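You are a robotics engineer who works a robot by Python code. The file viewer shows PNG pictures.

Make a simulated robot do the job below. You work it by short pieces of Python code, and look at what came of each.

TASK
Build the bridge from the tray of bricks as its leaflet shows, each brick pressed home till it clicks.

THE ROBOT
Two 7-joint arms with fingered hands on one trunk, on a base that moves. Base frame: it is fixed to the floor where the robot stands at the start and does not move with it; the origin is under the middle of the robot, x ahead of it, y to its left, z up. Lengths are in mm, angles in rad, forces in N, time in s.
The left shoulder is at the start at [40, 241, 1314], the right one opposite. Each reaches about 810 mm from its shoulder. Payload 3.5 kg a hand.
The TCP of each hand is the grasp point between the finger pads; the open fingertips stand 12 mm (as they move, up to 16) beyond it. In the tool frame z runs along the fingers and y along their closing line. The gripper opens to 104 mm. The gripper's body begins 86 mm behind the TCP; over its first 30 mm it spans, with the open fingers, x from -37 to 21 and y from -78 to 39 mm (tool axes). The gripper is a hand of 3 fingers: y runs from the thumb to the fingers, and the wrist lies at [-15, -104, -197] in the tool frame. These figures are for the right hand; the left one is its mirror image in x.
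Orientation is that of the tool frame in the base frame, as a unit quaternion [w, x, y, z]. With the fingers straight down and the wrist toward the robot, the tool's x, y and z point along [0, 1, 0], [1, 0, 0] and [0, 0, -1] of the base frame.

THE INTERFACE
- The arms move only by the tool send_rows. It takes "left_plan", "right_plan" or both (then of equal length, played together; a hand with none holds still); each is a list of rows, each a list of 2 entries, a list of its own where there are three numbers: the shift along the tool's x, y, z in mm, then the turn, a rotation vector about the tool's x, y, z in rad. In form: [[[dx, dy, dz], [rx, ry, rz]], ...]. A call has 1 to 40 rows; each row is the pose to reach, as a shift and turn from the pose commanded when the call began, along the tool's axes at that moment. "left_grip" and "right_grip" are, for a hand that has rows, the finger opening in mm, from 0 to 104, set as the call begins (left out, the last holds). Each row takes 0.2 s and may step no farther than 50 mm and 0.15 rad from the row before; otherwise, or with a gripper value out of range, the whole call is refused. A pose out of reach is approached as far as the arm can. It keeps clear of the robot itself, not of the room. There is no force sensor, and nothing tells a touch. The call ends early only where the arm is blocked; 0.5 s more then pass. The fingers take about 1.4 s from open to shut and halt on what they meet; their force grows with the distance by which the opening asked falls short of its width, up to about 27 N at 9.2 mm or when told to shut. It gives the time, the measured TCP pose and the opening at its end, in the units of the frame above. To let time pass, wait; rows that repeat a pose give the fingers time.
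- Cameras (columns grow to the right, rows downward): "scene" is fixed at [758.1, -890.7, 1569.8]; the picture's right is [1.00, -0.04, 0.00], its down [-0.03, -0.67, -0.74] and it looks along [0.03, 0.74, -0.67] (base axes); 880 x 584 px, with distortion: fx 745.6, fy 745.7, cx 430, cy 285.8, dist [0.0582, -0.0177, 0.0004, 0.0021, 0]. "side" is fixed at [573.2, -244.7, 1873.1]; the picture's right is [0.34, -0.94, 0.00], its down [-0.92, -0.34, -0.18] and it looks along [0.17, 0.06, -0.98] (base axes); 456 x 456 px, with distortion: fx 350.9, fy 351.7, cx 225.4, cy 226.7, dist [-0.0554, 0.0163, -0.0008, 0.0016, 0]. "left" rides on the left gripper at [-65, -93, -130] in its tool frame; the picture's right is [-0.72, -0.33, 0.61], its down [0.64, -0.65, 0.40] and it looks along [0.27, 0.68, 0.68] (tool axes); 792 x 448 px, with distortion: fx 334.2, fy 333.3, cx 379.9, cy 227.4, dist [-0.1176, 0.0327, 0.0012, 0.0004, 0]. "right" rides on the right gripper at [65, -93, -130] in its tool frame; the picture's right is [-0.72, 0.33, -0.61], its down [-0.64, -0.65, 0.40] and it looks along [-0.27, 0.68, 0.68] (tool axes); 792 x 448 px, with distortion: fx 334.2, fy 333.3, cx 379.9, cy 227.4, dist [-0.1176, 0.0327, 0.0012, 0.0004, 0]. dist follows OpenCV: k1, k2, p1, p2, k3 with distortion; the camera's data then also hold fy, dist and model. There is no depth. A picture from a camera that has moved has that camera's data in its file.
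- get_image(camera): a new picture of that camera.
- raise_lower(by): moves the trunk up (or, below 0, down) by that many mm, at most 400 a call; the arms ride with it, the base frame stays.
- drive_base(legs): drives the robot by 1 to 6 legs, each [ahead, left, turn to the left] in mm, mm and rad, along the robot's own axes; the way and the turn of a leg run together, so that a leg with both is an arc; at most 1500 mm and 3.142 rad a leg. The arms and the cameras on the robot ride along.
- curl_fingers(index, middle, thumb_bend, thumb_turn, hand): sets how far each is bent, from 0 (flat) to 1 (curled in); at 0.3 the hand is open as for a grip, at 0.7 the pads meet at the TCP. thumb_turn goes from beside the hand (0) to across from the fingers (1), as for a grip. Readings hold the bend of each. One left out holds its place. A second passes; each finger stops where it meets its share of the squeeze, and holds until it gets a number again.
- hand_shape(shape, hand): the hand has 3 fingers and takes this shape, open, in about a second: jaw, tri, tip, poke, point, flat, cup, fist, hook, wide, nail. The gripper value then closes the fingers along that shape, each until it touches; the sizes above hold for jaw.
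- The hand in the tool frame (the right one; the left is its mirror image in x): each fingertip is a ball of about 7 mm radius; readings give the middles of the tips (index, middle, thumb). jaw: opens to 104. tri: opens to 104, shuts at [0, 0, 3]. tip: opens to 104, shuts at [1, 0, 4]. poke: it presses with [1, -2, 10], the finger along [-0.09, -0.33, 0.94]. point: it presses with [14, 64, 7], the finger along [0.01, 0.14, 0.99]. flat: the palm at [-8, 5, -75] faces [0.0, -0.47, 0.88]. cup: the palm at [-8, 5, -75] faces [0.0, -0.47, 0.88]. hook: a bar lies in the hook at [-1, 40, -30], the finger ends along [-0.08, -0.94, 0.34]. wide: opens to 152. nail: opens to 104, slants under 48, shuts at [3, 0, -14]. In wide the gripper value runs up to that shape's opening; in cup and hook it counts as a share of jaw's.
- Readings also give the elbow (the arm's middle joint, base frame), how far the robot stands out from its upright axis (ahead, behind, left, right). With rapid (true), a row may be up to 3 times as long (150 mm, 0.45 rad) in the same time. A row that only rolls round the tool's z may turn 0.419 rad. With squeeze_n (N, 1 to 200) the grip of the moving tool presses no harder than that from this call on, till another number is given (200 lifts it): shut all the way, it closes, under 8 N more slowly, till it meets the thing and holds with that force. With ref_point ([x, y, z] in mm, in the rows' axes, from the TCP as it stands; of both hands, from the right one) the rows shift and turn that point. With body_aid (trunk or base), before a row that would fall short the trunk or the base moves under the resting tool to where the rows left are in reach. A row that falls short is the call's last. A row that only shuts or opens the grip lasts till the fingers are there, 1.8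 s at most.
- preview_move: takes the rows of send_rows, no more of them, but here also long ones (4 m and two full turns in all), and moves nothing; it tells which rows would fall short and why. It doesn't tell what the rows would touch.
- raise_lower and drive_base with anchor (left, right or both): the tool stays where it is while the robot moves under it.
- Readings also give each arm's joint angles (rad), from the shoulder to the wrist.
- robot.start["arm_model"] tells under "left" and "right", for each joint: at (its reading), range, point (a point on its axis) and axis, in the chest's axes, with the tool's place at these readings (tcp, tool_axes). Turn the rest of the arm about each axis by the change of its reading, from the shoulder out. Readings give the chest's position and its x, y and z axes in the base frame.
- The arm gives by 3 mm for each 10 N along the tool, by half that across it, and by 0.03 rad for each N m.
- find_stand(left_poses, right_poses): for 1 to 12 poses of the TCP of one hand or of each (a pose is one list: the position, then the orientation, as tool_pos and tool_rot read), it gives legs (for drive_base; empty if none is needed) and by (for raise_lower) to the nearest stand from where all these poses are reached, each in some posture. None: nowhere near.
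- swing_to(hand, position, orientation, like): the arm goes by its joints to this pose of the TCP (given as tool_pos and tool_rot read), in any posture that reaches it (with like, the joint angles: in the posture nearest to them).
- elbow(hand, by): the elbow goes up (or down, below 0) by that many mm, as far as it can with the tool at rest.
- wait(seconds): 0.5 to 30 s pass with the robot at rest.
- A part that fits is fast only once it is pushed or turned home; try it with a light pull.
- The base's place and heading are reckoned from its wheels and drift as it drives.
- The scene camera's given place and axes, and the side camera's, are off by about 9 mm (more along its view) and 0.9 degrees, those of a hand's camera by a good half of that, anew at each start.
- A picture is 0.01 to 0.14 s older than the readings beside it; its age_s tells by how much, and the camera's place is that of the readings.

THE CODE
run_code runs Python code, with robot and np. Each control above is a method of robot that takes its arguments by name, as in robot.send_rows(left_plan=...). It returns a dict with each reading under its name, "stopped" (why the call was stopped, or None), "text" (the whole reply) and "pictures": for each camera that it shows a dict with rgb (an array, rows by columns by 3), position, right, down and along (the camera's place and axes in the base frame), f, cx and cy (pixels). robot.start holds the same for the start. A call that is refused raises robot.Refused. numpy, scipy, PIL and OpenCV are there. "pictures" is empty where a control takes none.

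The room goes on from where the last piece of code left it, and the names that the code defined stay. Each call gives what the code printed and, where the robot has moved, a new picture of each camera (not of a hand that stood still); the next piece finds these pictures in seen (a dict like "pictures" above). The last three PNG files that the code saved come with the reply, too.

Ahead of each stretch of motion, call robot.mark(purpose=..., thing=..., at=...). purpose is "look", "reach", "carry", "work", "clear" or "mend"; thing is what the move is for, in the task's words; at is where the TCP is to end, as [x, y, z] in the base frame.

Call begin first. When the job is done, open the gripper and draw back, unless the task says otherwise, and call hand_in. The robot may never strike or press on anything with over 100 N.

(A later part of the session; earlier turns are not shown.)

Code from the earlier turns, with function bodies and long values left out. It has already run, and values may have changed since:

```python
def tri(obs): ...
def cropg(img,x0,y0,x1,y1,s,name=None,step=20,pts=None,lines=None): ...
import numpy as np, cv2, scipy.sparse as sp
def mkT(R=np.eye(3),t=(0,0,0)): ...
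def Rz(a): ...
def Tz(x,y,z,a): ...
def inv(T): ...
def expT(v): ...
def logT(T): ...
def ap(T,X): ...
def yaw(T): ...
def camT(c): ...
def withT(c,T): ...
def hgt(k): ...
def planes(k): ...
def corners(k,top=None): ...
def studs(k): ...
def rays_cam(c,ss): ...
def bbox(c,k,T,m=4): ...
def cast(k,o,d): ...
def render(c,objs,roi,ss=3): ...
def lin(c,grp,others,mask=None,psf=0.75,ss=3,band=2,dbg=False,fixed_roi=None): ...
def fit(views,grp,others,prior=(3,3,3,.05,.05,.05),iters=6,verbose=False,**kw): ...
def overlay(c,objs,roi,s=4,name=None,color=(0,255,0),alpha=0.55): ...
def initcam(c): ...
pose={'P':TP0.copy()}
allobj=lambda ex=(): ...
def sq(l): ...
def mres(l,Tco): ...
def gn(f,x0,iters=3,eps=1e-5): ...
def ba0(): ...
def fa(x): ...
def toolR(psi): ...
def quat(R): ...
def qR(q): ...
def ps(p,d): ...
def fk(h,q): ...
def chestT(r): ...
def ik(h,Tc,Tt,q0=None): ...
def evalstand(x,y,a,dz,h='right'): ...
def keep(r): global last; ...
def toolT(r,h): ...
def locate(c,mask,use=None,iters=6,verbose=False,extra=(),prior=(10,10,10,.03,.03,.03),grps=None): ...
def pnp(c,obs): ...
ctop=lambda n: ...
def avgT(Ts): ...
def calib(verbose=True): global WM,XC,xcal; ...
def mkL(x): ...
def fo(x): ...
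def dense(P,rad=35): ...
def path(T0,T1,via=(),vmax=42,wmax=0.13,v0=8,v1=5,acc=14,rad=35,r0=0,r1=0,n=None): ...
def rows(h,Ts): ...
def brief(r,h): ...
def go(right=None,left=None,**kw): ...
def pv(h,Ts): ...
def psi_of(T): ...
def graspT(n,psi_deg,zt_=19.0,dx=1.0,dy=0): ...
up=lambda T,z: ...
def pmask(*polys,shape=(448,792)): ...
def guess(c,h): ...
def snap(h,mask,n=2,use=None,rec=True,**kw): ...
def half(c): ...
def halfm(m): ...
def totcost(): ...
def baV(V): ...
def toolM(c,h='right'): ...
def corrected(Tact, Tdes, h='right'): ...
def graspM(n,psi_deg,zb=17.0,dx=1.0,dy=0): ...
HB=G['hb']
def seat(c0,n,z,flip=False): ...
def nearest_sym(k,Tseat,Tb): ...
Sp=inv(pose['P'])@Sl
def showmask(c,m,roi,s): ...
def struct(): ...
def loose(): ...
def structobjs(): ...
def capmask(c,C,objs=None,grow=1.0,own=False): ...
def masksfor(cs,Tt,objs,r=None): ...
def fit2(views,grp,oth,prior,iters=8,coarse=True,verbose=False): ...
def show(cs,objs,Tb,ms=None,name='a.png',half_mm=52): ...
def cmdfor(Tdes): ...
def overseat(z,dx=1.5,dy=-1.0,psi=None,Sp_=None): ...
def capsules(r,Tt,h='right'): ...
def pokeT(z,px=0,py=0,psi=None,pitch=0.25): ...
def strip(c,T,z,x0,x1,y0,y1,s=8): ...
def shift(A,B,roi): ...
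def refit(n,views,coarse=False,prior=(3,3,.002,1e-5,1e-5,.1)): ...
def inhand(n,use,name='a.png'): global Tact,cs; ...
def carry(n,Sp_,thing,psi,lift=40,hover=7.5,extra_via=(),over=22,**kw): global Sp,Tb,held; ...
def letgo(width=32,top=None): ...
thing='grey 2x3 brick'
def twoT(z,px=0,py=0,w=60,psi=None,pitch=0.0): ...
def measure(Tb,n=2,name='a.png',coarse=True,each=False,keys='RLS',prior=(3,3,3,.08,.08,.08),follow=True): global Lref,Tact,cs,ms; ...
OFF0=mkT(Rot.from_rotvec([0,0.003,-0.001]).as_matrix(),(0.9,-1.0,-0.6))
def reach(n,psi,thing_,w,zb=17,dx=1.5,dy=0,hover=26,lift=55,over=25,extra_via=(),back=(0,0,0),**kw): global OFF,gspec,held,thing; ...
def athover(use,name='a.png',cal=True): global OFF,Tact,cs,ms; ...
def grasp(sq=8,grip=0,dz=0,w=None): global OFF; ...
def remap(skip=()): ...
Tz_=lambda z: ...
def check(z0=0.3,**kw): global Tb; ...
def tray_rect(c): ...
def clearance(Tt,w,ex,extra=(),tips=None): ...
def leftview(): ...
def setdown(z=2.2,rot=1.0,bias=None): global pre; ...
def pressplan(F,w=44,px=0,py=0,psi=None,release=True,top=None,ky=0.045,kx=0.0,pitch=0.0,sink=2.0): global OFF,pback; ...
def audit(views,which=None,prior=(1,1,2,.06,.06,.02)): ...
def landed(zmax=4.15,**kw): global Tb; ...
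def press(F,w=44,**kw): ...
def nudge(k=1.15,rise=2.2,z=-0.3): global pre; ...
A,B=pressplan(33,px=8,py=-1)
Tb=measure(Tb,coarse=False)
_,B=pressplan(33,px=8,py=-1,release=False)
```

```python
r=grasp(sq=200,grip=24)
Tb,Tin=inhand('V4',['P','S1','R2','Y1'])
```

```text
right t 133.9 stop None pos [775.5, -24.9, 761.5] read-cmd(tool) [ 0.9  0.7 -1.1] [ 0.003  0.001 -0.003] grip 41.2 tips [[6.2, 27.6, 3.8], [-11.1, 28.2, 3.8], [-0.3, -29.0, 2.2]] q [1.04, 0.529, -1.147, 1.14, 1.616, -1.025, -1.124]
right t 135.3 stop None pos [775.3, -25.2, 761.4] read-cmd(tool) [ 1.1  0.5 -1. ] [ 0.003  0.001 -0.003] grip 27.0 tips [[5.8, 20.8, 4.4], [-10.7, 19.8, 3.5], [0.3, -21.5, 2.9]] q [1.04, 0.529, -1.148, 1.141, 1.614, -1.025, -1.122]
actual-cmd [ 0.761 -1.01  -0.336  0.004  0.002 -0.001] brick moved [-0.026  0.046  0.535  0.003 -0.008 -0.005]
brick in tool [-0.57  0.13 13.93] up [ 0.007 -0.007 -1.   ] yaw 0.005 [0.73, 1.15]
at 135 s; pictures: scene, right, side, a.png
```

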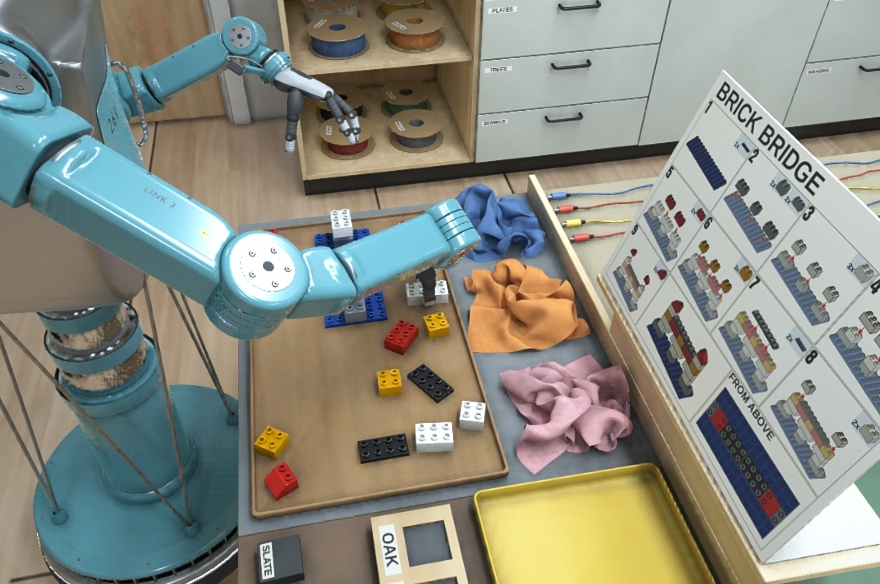

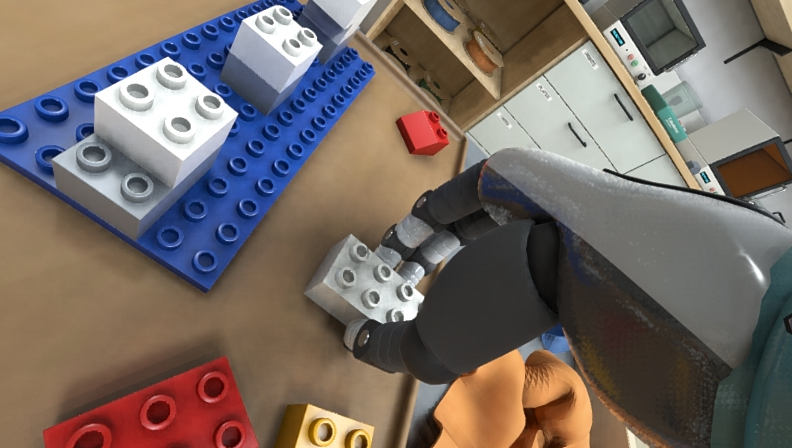

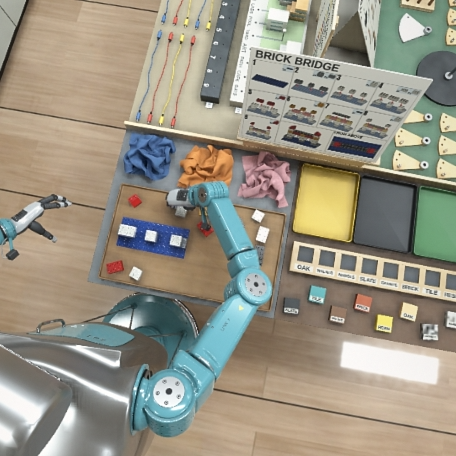

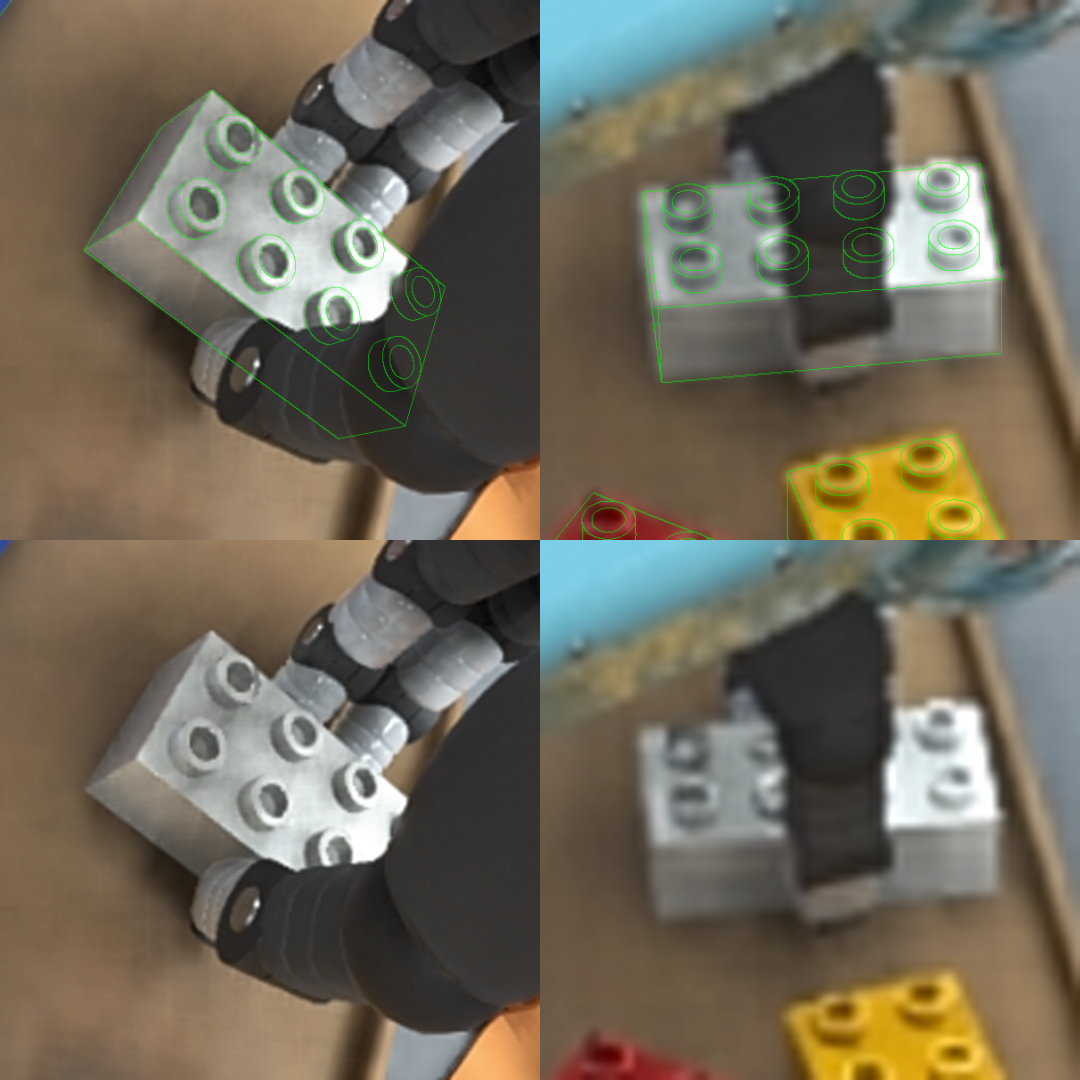

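```python
OFF=mkT(OFF0[:3,:3],(0.5,-2.3,0.3))
r=carry('V4',seat(5,4,2*HB),thing,8,lift=80,hover=8,over=30,v1=3)
Tb=measure(Tb)
```

```text
psi 9.7 rows 14
right t 138.5 stop None pos [649.0, 29.5, 813.8] read-cmd(tool) [ 2.3 -1.6 -0.6] [ 0.003 -0.001  0.001] grip 27.2 tips [[5.8, 20.8, 4.4], [-11.3, 18.4, 4.0], [1.2, -22.5, 3.1]] q [0.777, 0.433, -1.229, 2.063, 0.131, -1.681, 1.316]
plate moved [0.18 0.35] 0.004 cost 0.39
actual-cmd (tool) [ 0.14 -1.72 -0.62] [-0.0022  0.0007 -0.0027]
brick vs seat [0.32 0.31 8.79] [-0.005  0.004 -0.018] sd [0.05 0.06 0.04] cost [0.63, 0.94, 0.73]
brick in tool [-0.3  -0.53 14.06] up [ 0.001 -0.    -1.   ] yaw 0.021
at 139 s; pictures: scene, right, side, a.png
```

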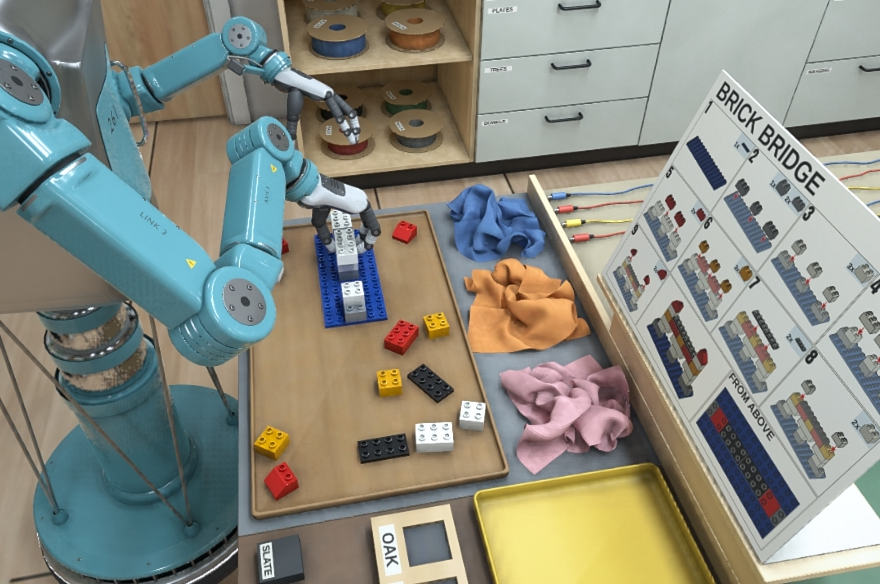

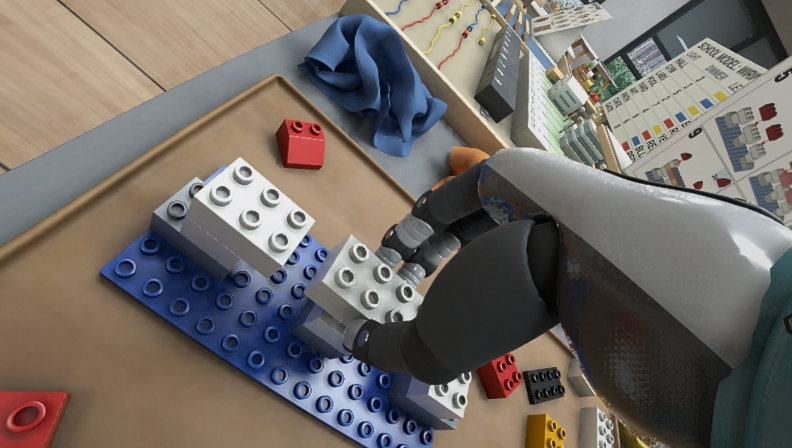

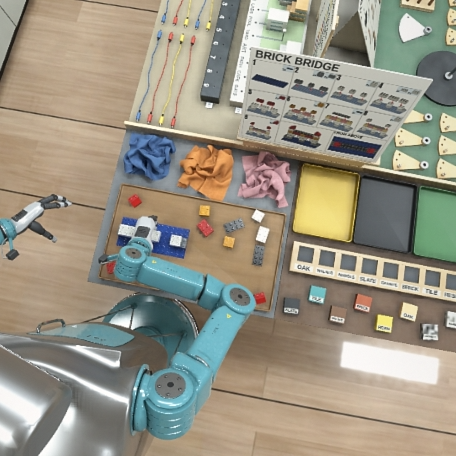

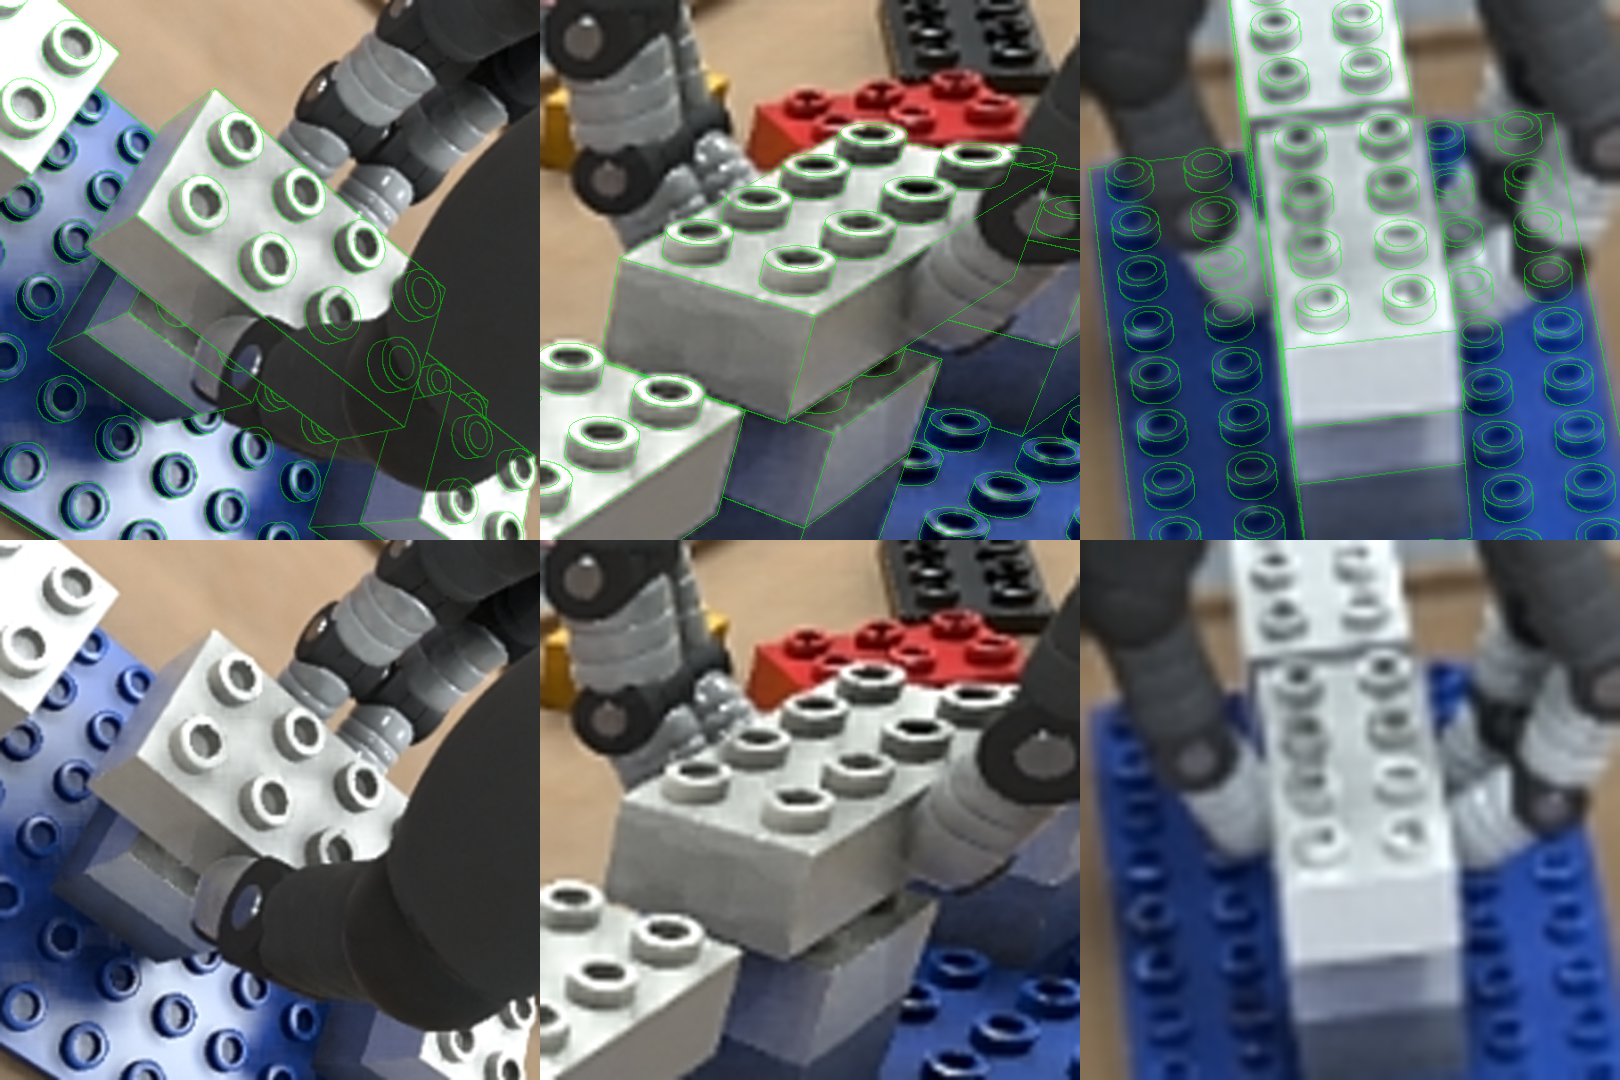

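```python
r=setdown(z=0.3,bias=(0.15,0.05,0)); print(landed())
```

```text
bias [0.15 0.05 0.  ]
right t 139.4 stop None pos [648.9, 28.6, 807.4] read-cmd(tool) [ 1.2 -1.4 -2.7] [-0.004  0.002  0.   ] grip 27.3 tips [[5.9, 19.6, 4.2], [-11.3, 18.4, 4.0], [1.2, -22.5, 3.1]] q [0.768, 0.44, -1.241, 2.054, 0.112, -1.649, 1.311]
plate moved [-0.02  0.26] -0.0006 cost 0.4
actual-cmd (tool) [ 0.18 -1.75 -2.67] [-0.0081  0.0041 -0.0008]
brick vs seat [0.09 0.03 3.01] [ 0.    -0.001  0.   ] sd [0.05 0.06 0.04] cost [0.59, 0.88, 0.66]
brick in tool [-0.32 -0.73 13.39] up [ 0.005  0.005 -1.   ] yaw 0.02
drift [ 0.045 -0.031 -2.057 -0.006  0.003  0.002]
True
at 140 s; pictures: scene, right, side, a.png
```

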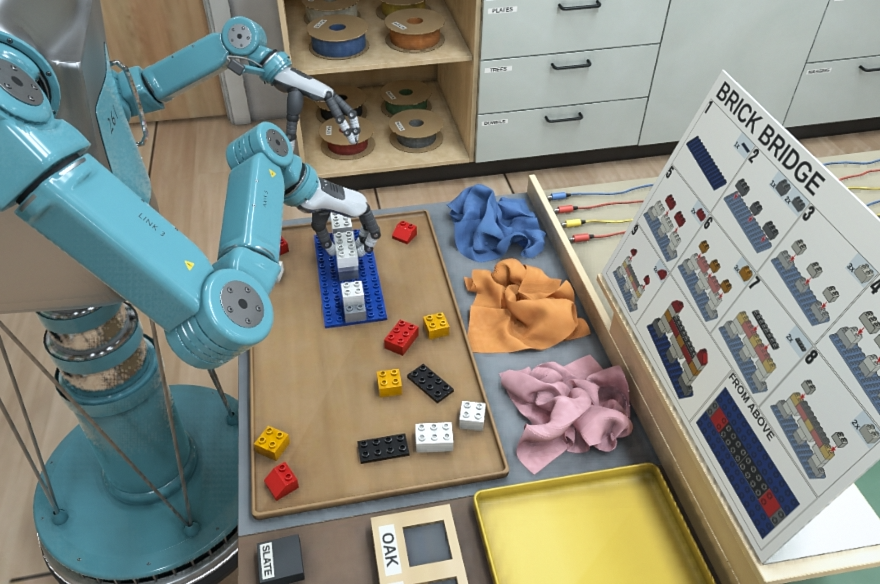

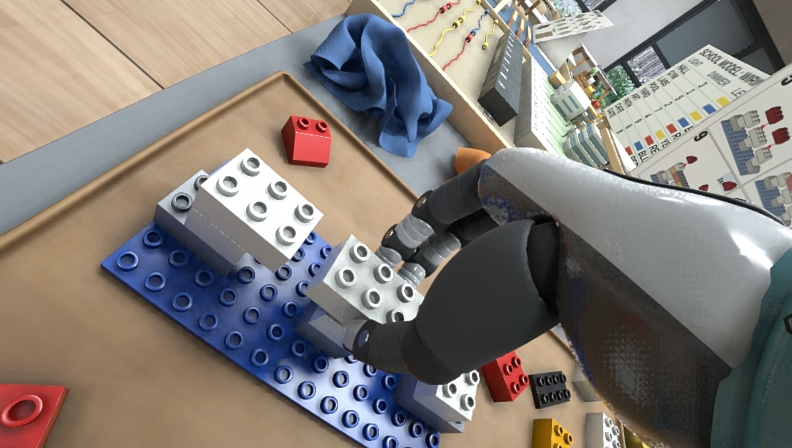

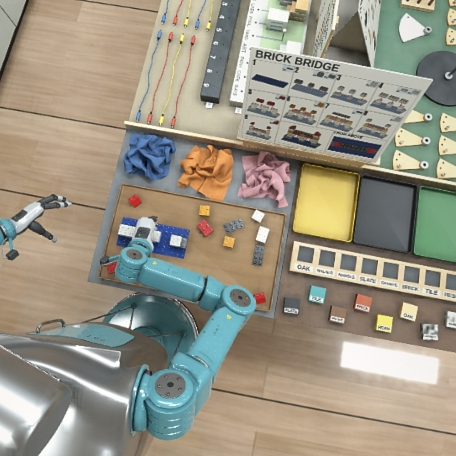

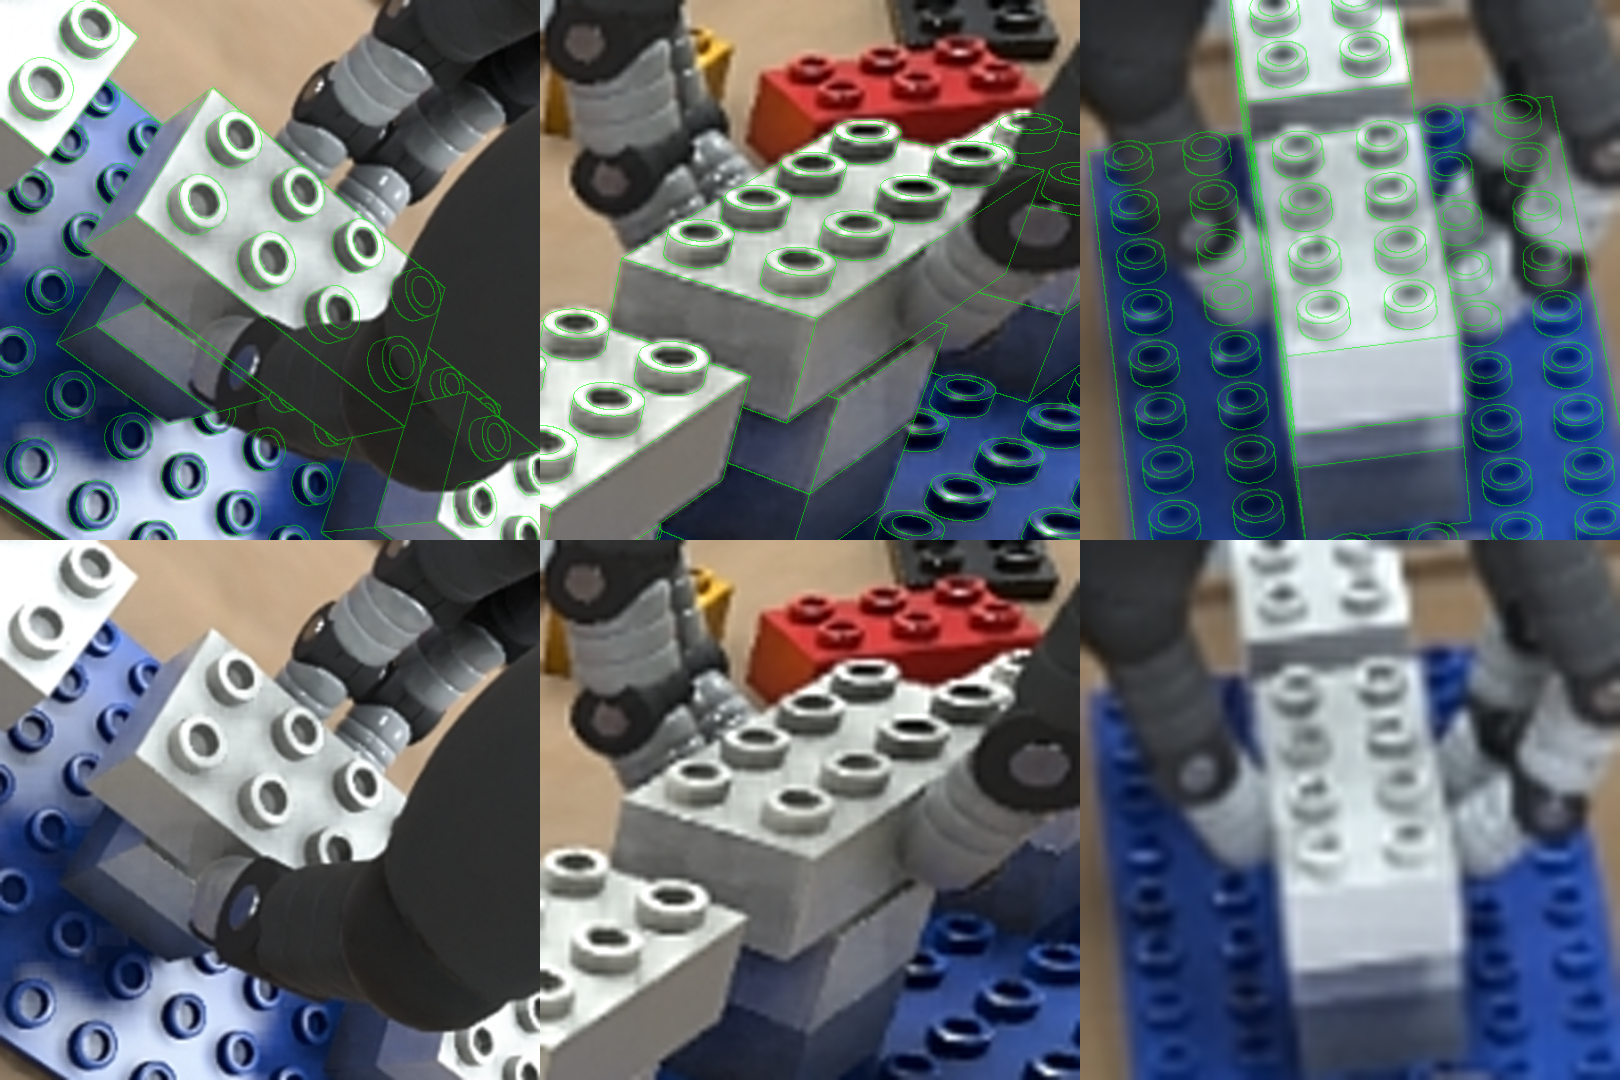

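```python
A,B=pressplan(33,px=-0.5,py=-1.3)
A=[A[0],up(A[0],3)]+A[1:]
r=go(A,right_grip=44,squeeze_n=200)
Tb=measure(Tb,coarse=False)
```

```text
right t 142.0 stop None pos [620.7, 25.2, 830.4] read-cmd(tool) [ 0.7 -1.1 -0.1] [-0.004 -0.001 -0.003] grip 44.1 tips [[6.2, 28.9, 4.2], [-11.5, 29.7, 3.9], [-0.2, -30.4, 2.5]] q [0.768, 0.421, -1.26, 2.176, 0.096, -1.803, 1.349]
plate moved [0.02 0.05] 0.0002 cost 0.4
actual-cmd (tool) [ 0.46 -1.23 -1.33] [-0.0034  0.0003 -0.0038]
brick vs seat [-0.01  0.01  2.99] [-0.001 -0.002 -0.001] sd [0.06 0.07 0.05] cost [0.92, 0.87, 0.6]
brick in tool [-2.38 27.2  37.84] up [-0.     0.005 -1.   ] yaw 0.004
at 142 s; pictures: scene, right, side, a.png
```

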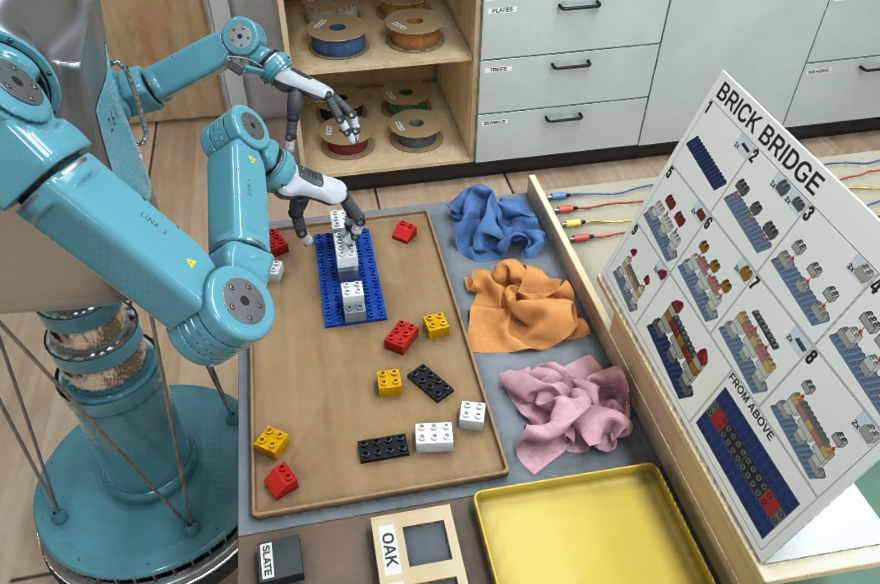

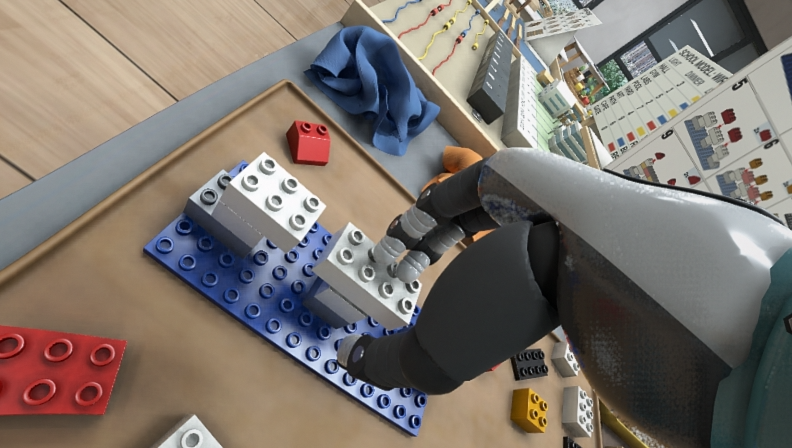

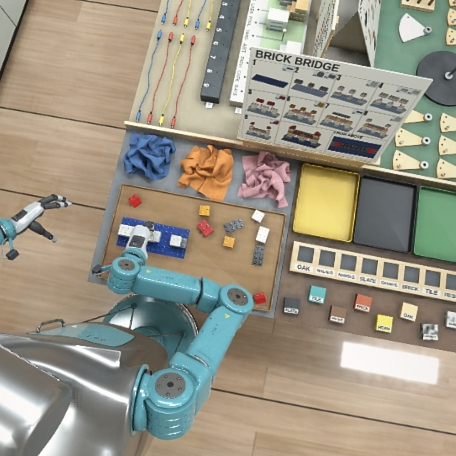

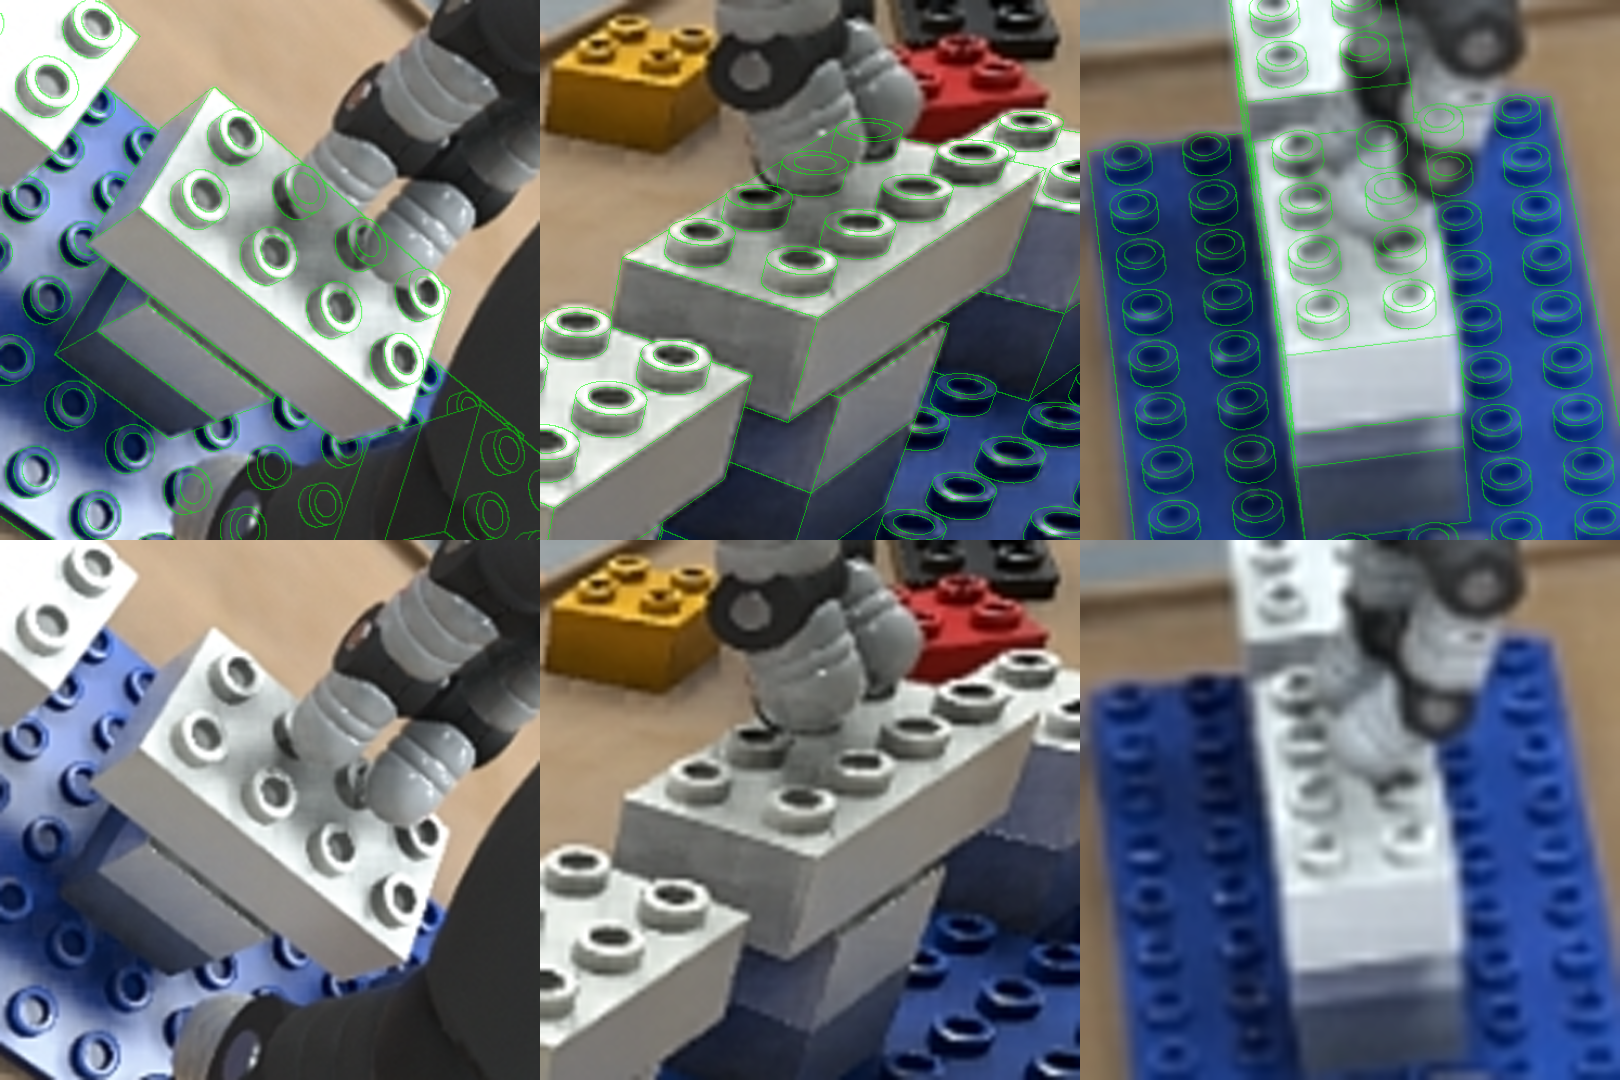

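```python
r=go(B); check()
_pp=pressplan
def release(F=33,**kw):
    global Tb,A,B,PP
    PP=dict(F=F,**kw); A,B=pressplan(F,**kw); A=[A[0],up(A[0],3)]+A[1:]
    r=go(A,right_grip=kw.get('w',44),squeeze_n=200); Tb=measure(Tb,coarse=False)
    d=logT(inv(pose['P']@Sp)@Tb); return abs(d[0])<0.7 and abs(d[1])<0.7 and d[2]<3.7 and abs(d[5])<0.025 and np.abs(d[3:5]).max()<0.06
def home(**kw):
    _,B=pressplan(release=False,**{**PP,**kw}); r=go(B); check()
```

```text
right t 143.3 stop None pos [619.7, 26.9, 821.1] read-cmd(tool) [ 2.5 -0.4 -9.2] [-0.027  0.006 -0.001] grip 43.4 tips [[6.3, 27.2, 4.3], [-11.3, 27.3, 3.1], [-0.2, -30.4, 2.5]] q [0.747, 0.426, -1.281, 2.159, 0.047, -1.765, 1.361]
plate moved [-0.4  -0.07] -0.0001 cost 0.4
actual-cmd (tool) [ 1.19 -0.89 -9.37] [-0.0273  0.0057 -0.0035]
brick vs seat [-0.01  0.17 -0.08] [ 0.007 -0.004 -0.   ] sd [0.05 0.06 0.05] cost [0.75, 0.74, 0.56]
brick in tool [-3.71 27.86 31.19] up [ 0.007  0.02  -1.   ] yaw 0.003
balls in plate axes [[9.8, 1.2, 26.9], [-7.8, 1.1, 28.0]]
at 143 s; pictures: scene, right, side, a.png
```

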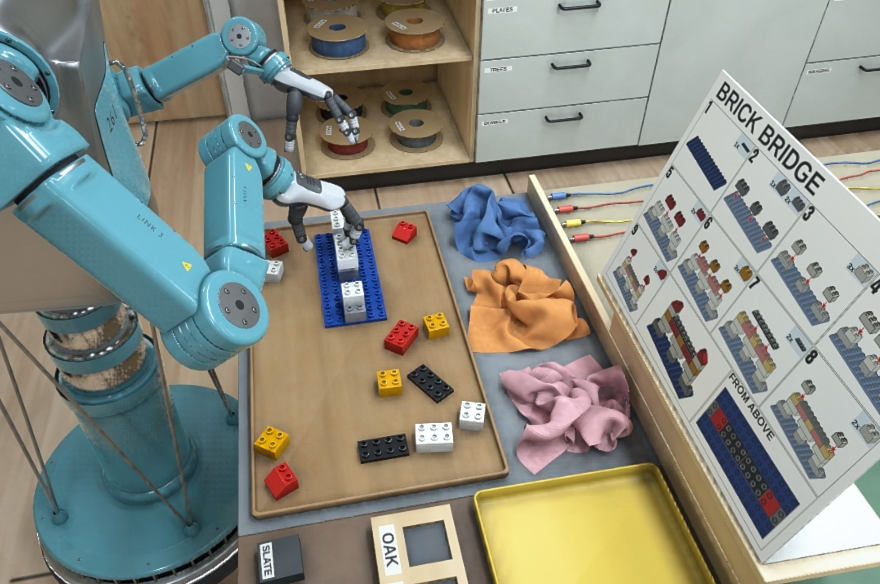

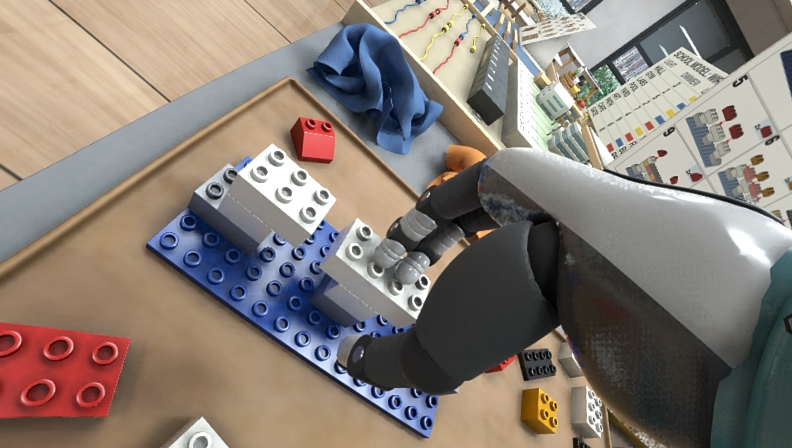

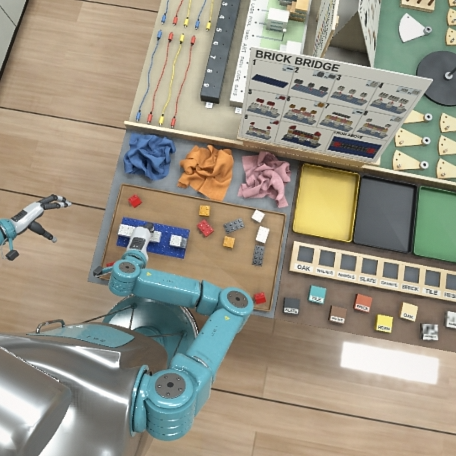

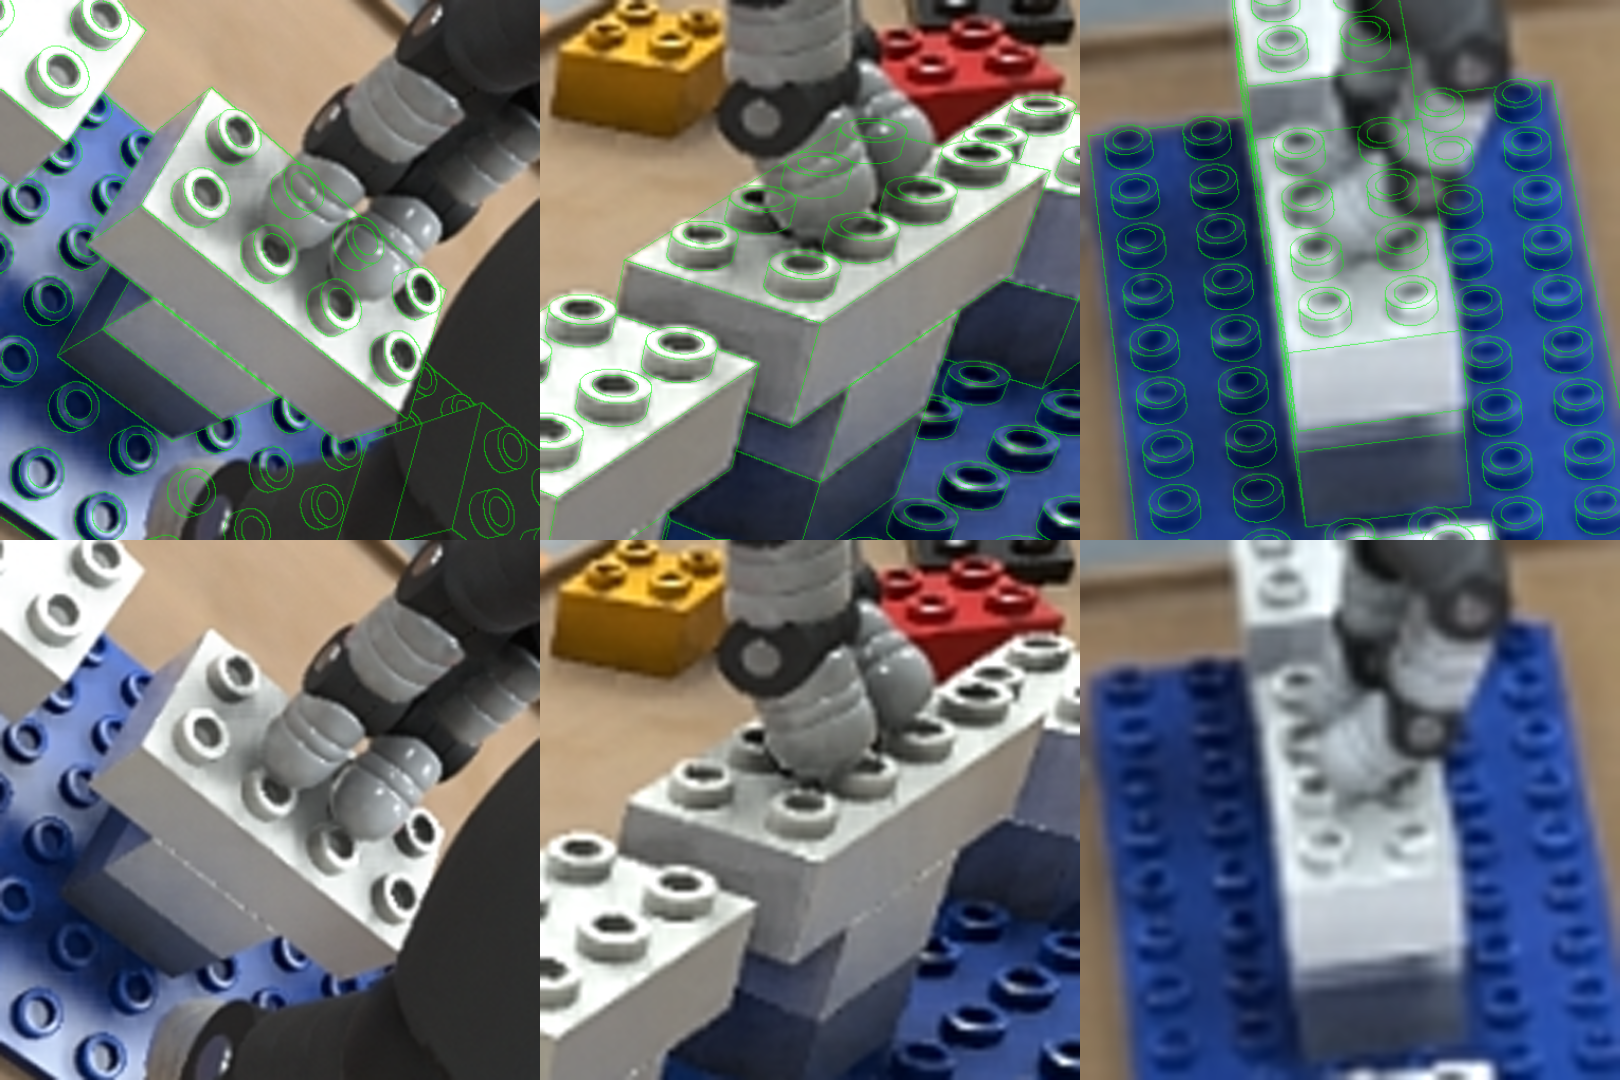

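```python
print(clearance(graspM('V1',91,15.8,-6.7,0),42,['V1','P']))
r=reach('V1',91,'white 2x3 brick',42,zb=15.8,dx=-6.7,back=np.array(pback)*2,lift=50,over=50)
athover(['V1','K2','K1','Y2','W3'])
```

```text
{}
15 every row is in reach
right t 146.7 stop None pos [788.1, -299.4, 788.3] read-cmd(tool) [ 0.   0.4 -1. ] [-0.001  0.001  0.001] grip 42.9 tips [[5.7, 28.5, 3.2], [-11.7, 28.1, 4.1], [1.1, -29.8, 2.9]] q [0.983, 0.997, -1.059, 1.005, 2.0, -1.243, -1.648]
plate moved [0.44 0.02] 0.0005 0.46
{'S1': ([-0.9, 0.5], np.float64(-0.001), [0.22]), 'Y1': ([-0.5, 0.3], np.float64(0.003), [0.4]), 'R2': ([-0.5, -0.1], np.float64(0.001), [0.14])}
{'V1': ([0.1, -0.0], np.float64(0.0), [0.92, 0.43]), 'K2': ([-0.0, -0.0], np.float64(-0.0), [0.4, 0.23]), 'K1': ([-0.0, -0.0], np.float64(0.0), [0.24]), 'Y2': ([-0.0, 0.1], np.float64(0.0), [0.4]), 'W3': ([0.0, -0.1], np.float64(-0.001), [0.34])}
actual-cmd [-0.388 -1.198 -2.654  0.     0.001  0.003]
at 147 s; pictures: scene, right, side, a.png
```

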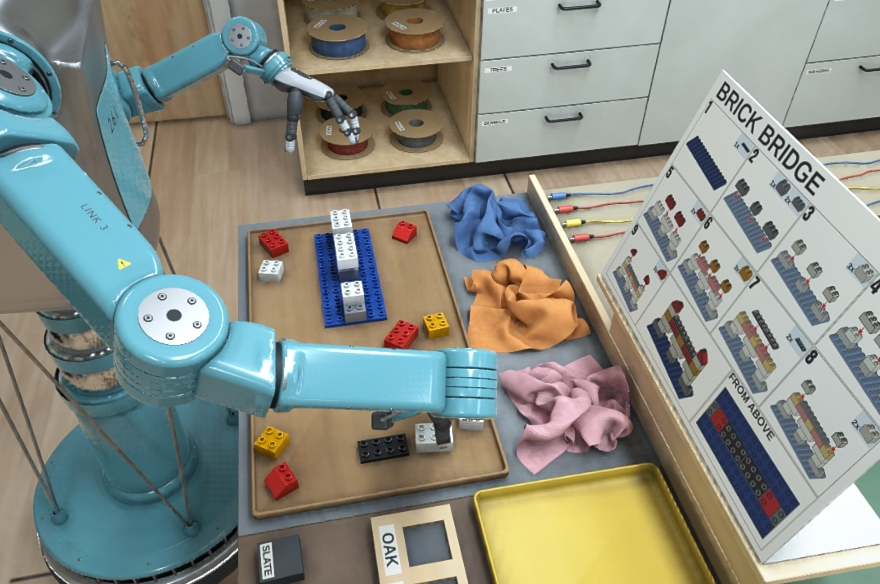

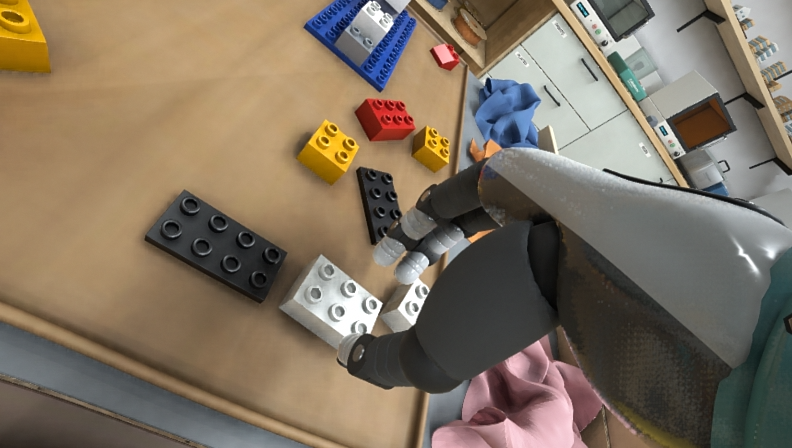

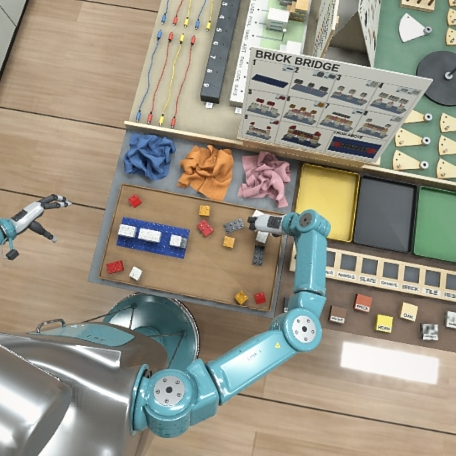

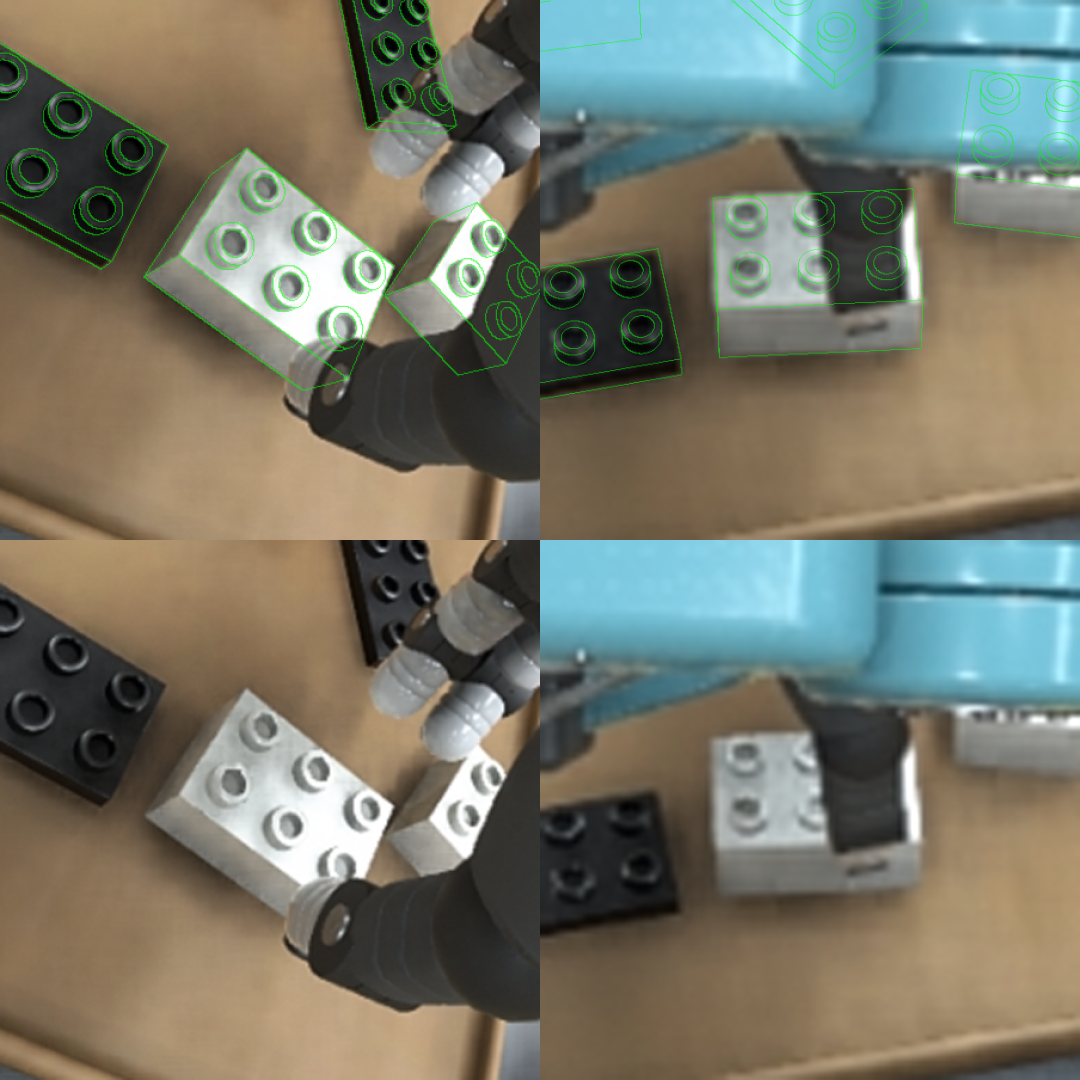

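```python
r=grasp(sq=200,grip=24,dz=0.6)
Tb,Tin=inhand('V1',['K2','K1','Y2','R2'])
```

```text
right t 147.6 stop None pos [785.9, -299.1, 760.4] read-cmd(tool) [ 1.1  0.7 -1.2] [-0.001  0.001  0.001] grip 42.9 tips [[5.7, 28.5, 3.2], [-11.7, 28.1, 4.1], [1.1, -29.8, 2.9]] q [0.948, 0.942, -1.051, 0.918, 1.997, -1.225, -1.712]
right t 149.0 stop None pos [785.9, -299.1, 760.5] read-cmd(tool) [ 1.1  0.7 -1.3] [0.001 0.001 0.001] grip 27.4 tips [[4.7, 19.8, 4.0], [-11.7, 19.9, 3.8], [-0.4, -22.6, 2.8]] q [0.948, 0.944, -1.052, 0.922, 1.995, -1.223, -1.71]
actual-cmd [-0.028 -0.746 -1.744  0.005  0.002  0.   ] brick moved [ 0.37   0.769  1.164 -0.004 -0.017 -0.019]
brick in tool [ 6.29  0.38 13.72] up [ 0.017 -0.001 -1.   ] yaw 0.018 [0.77, 0.2]
at 149 s; pictures: scene, right, side, a.png
```

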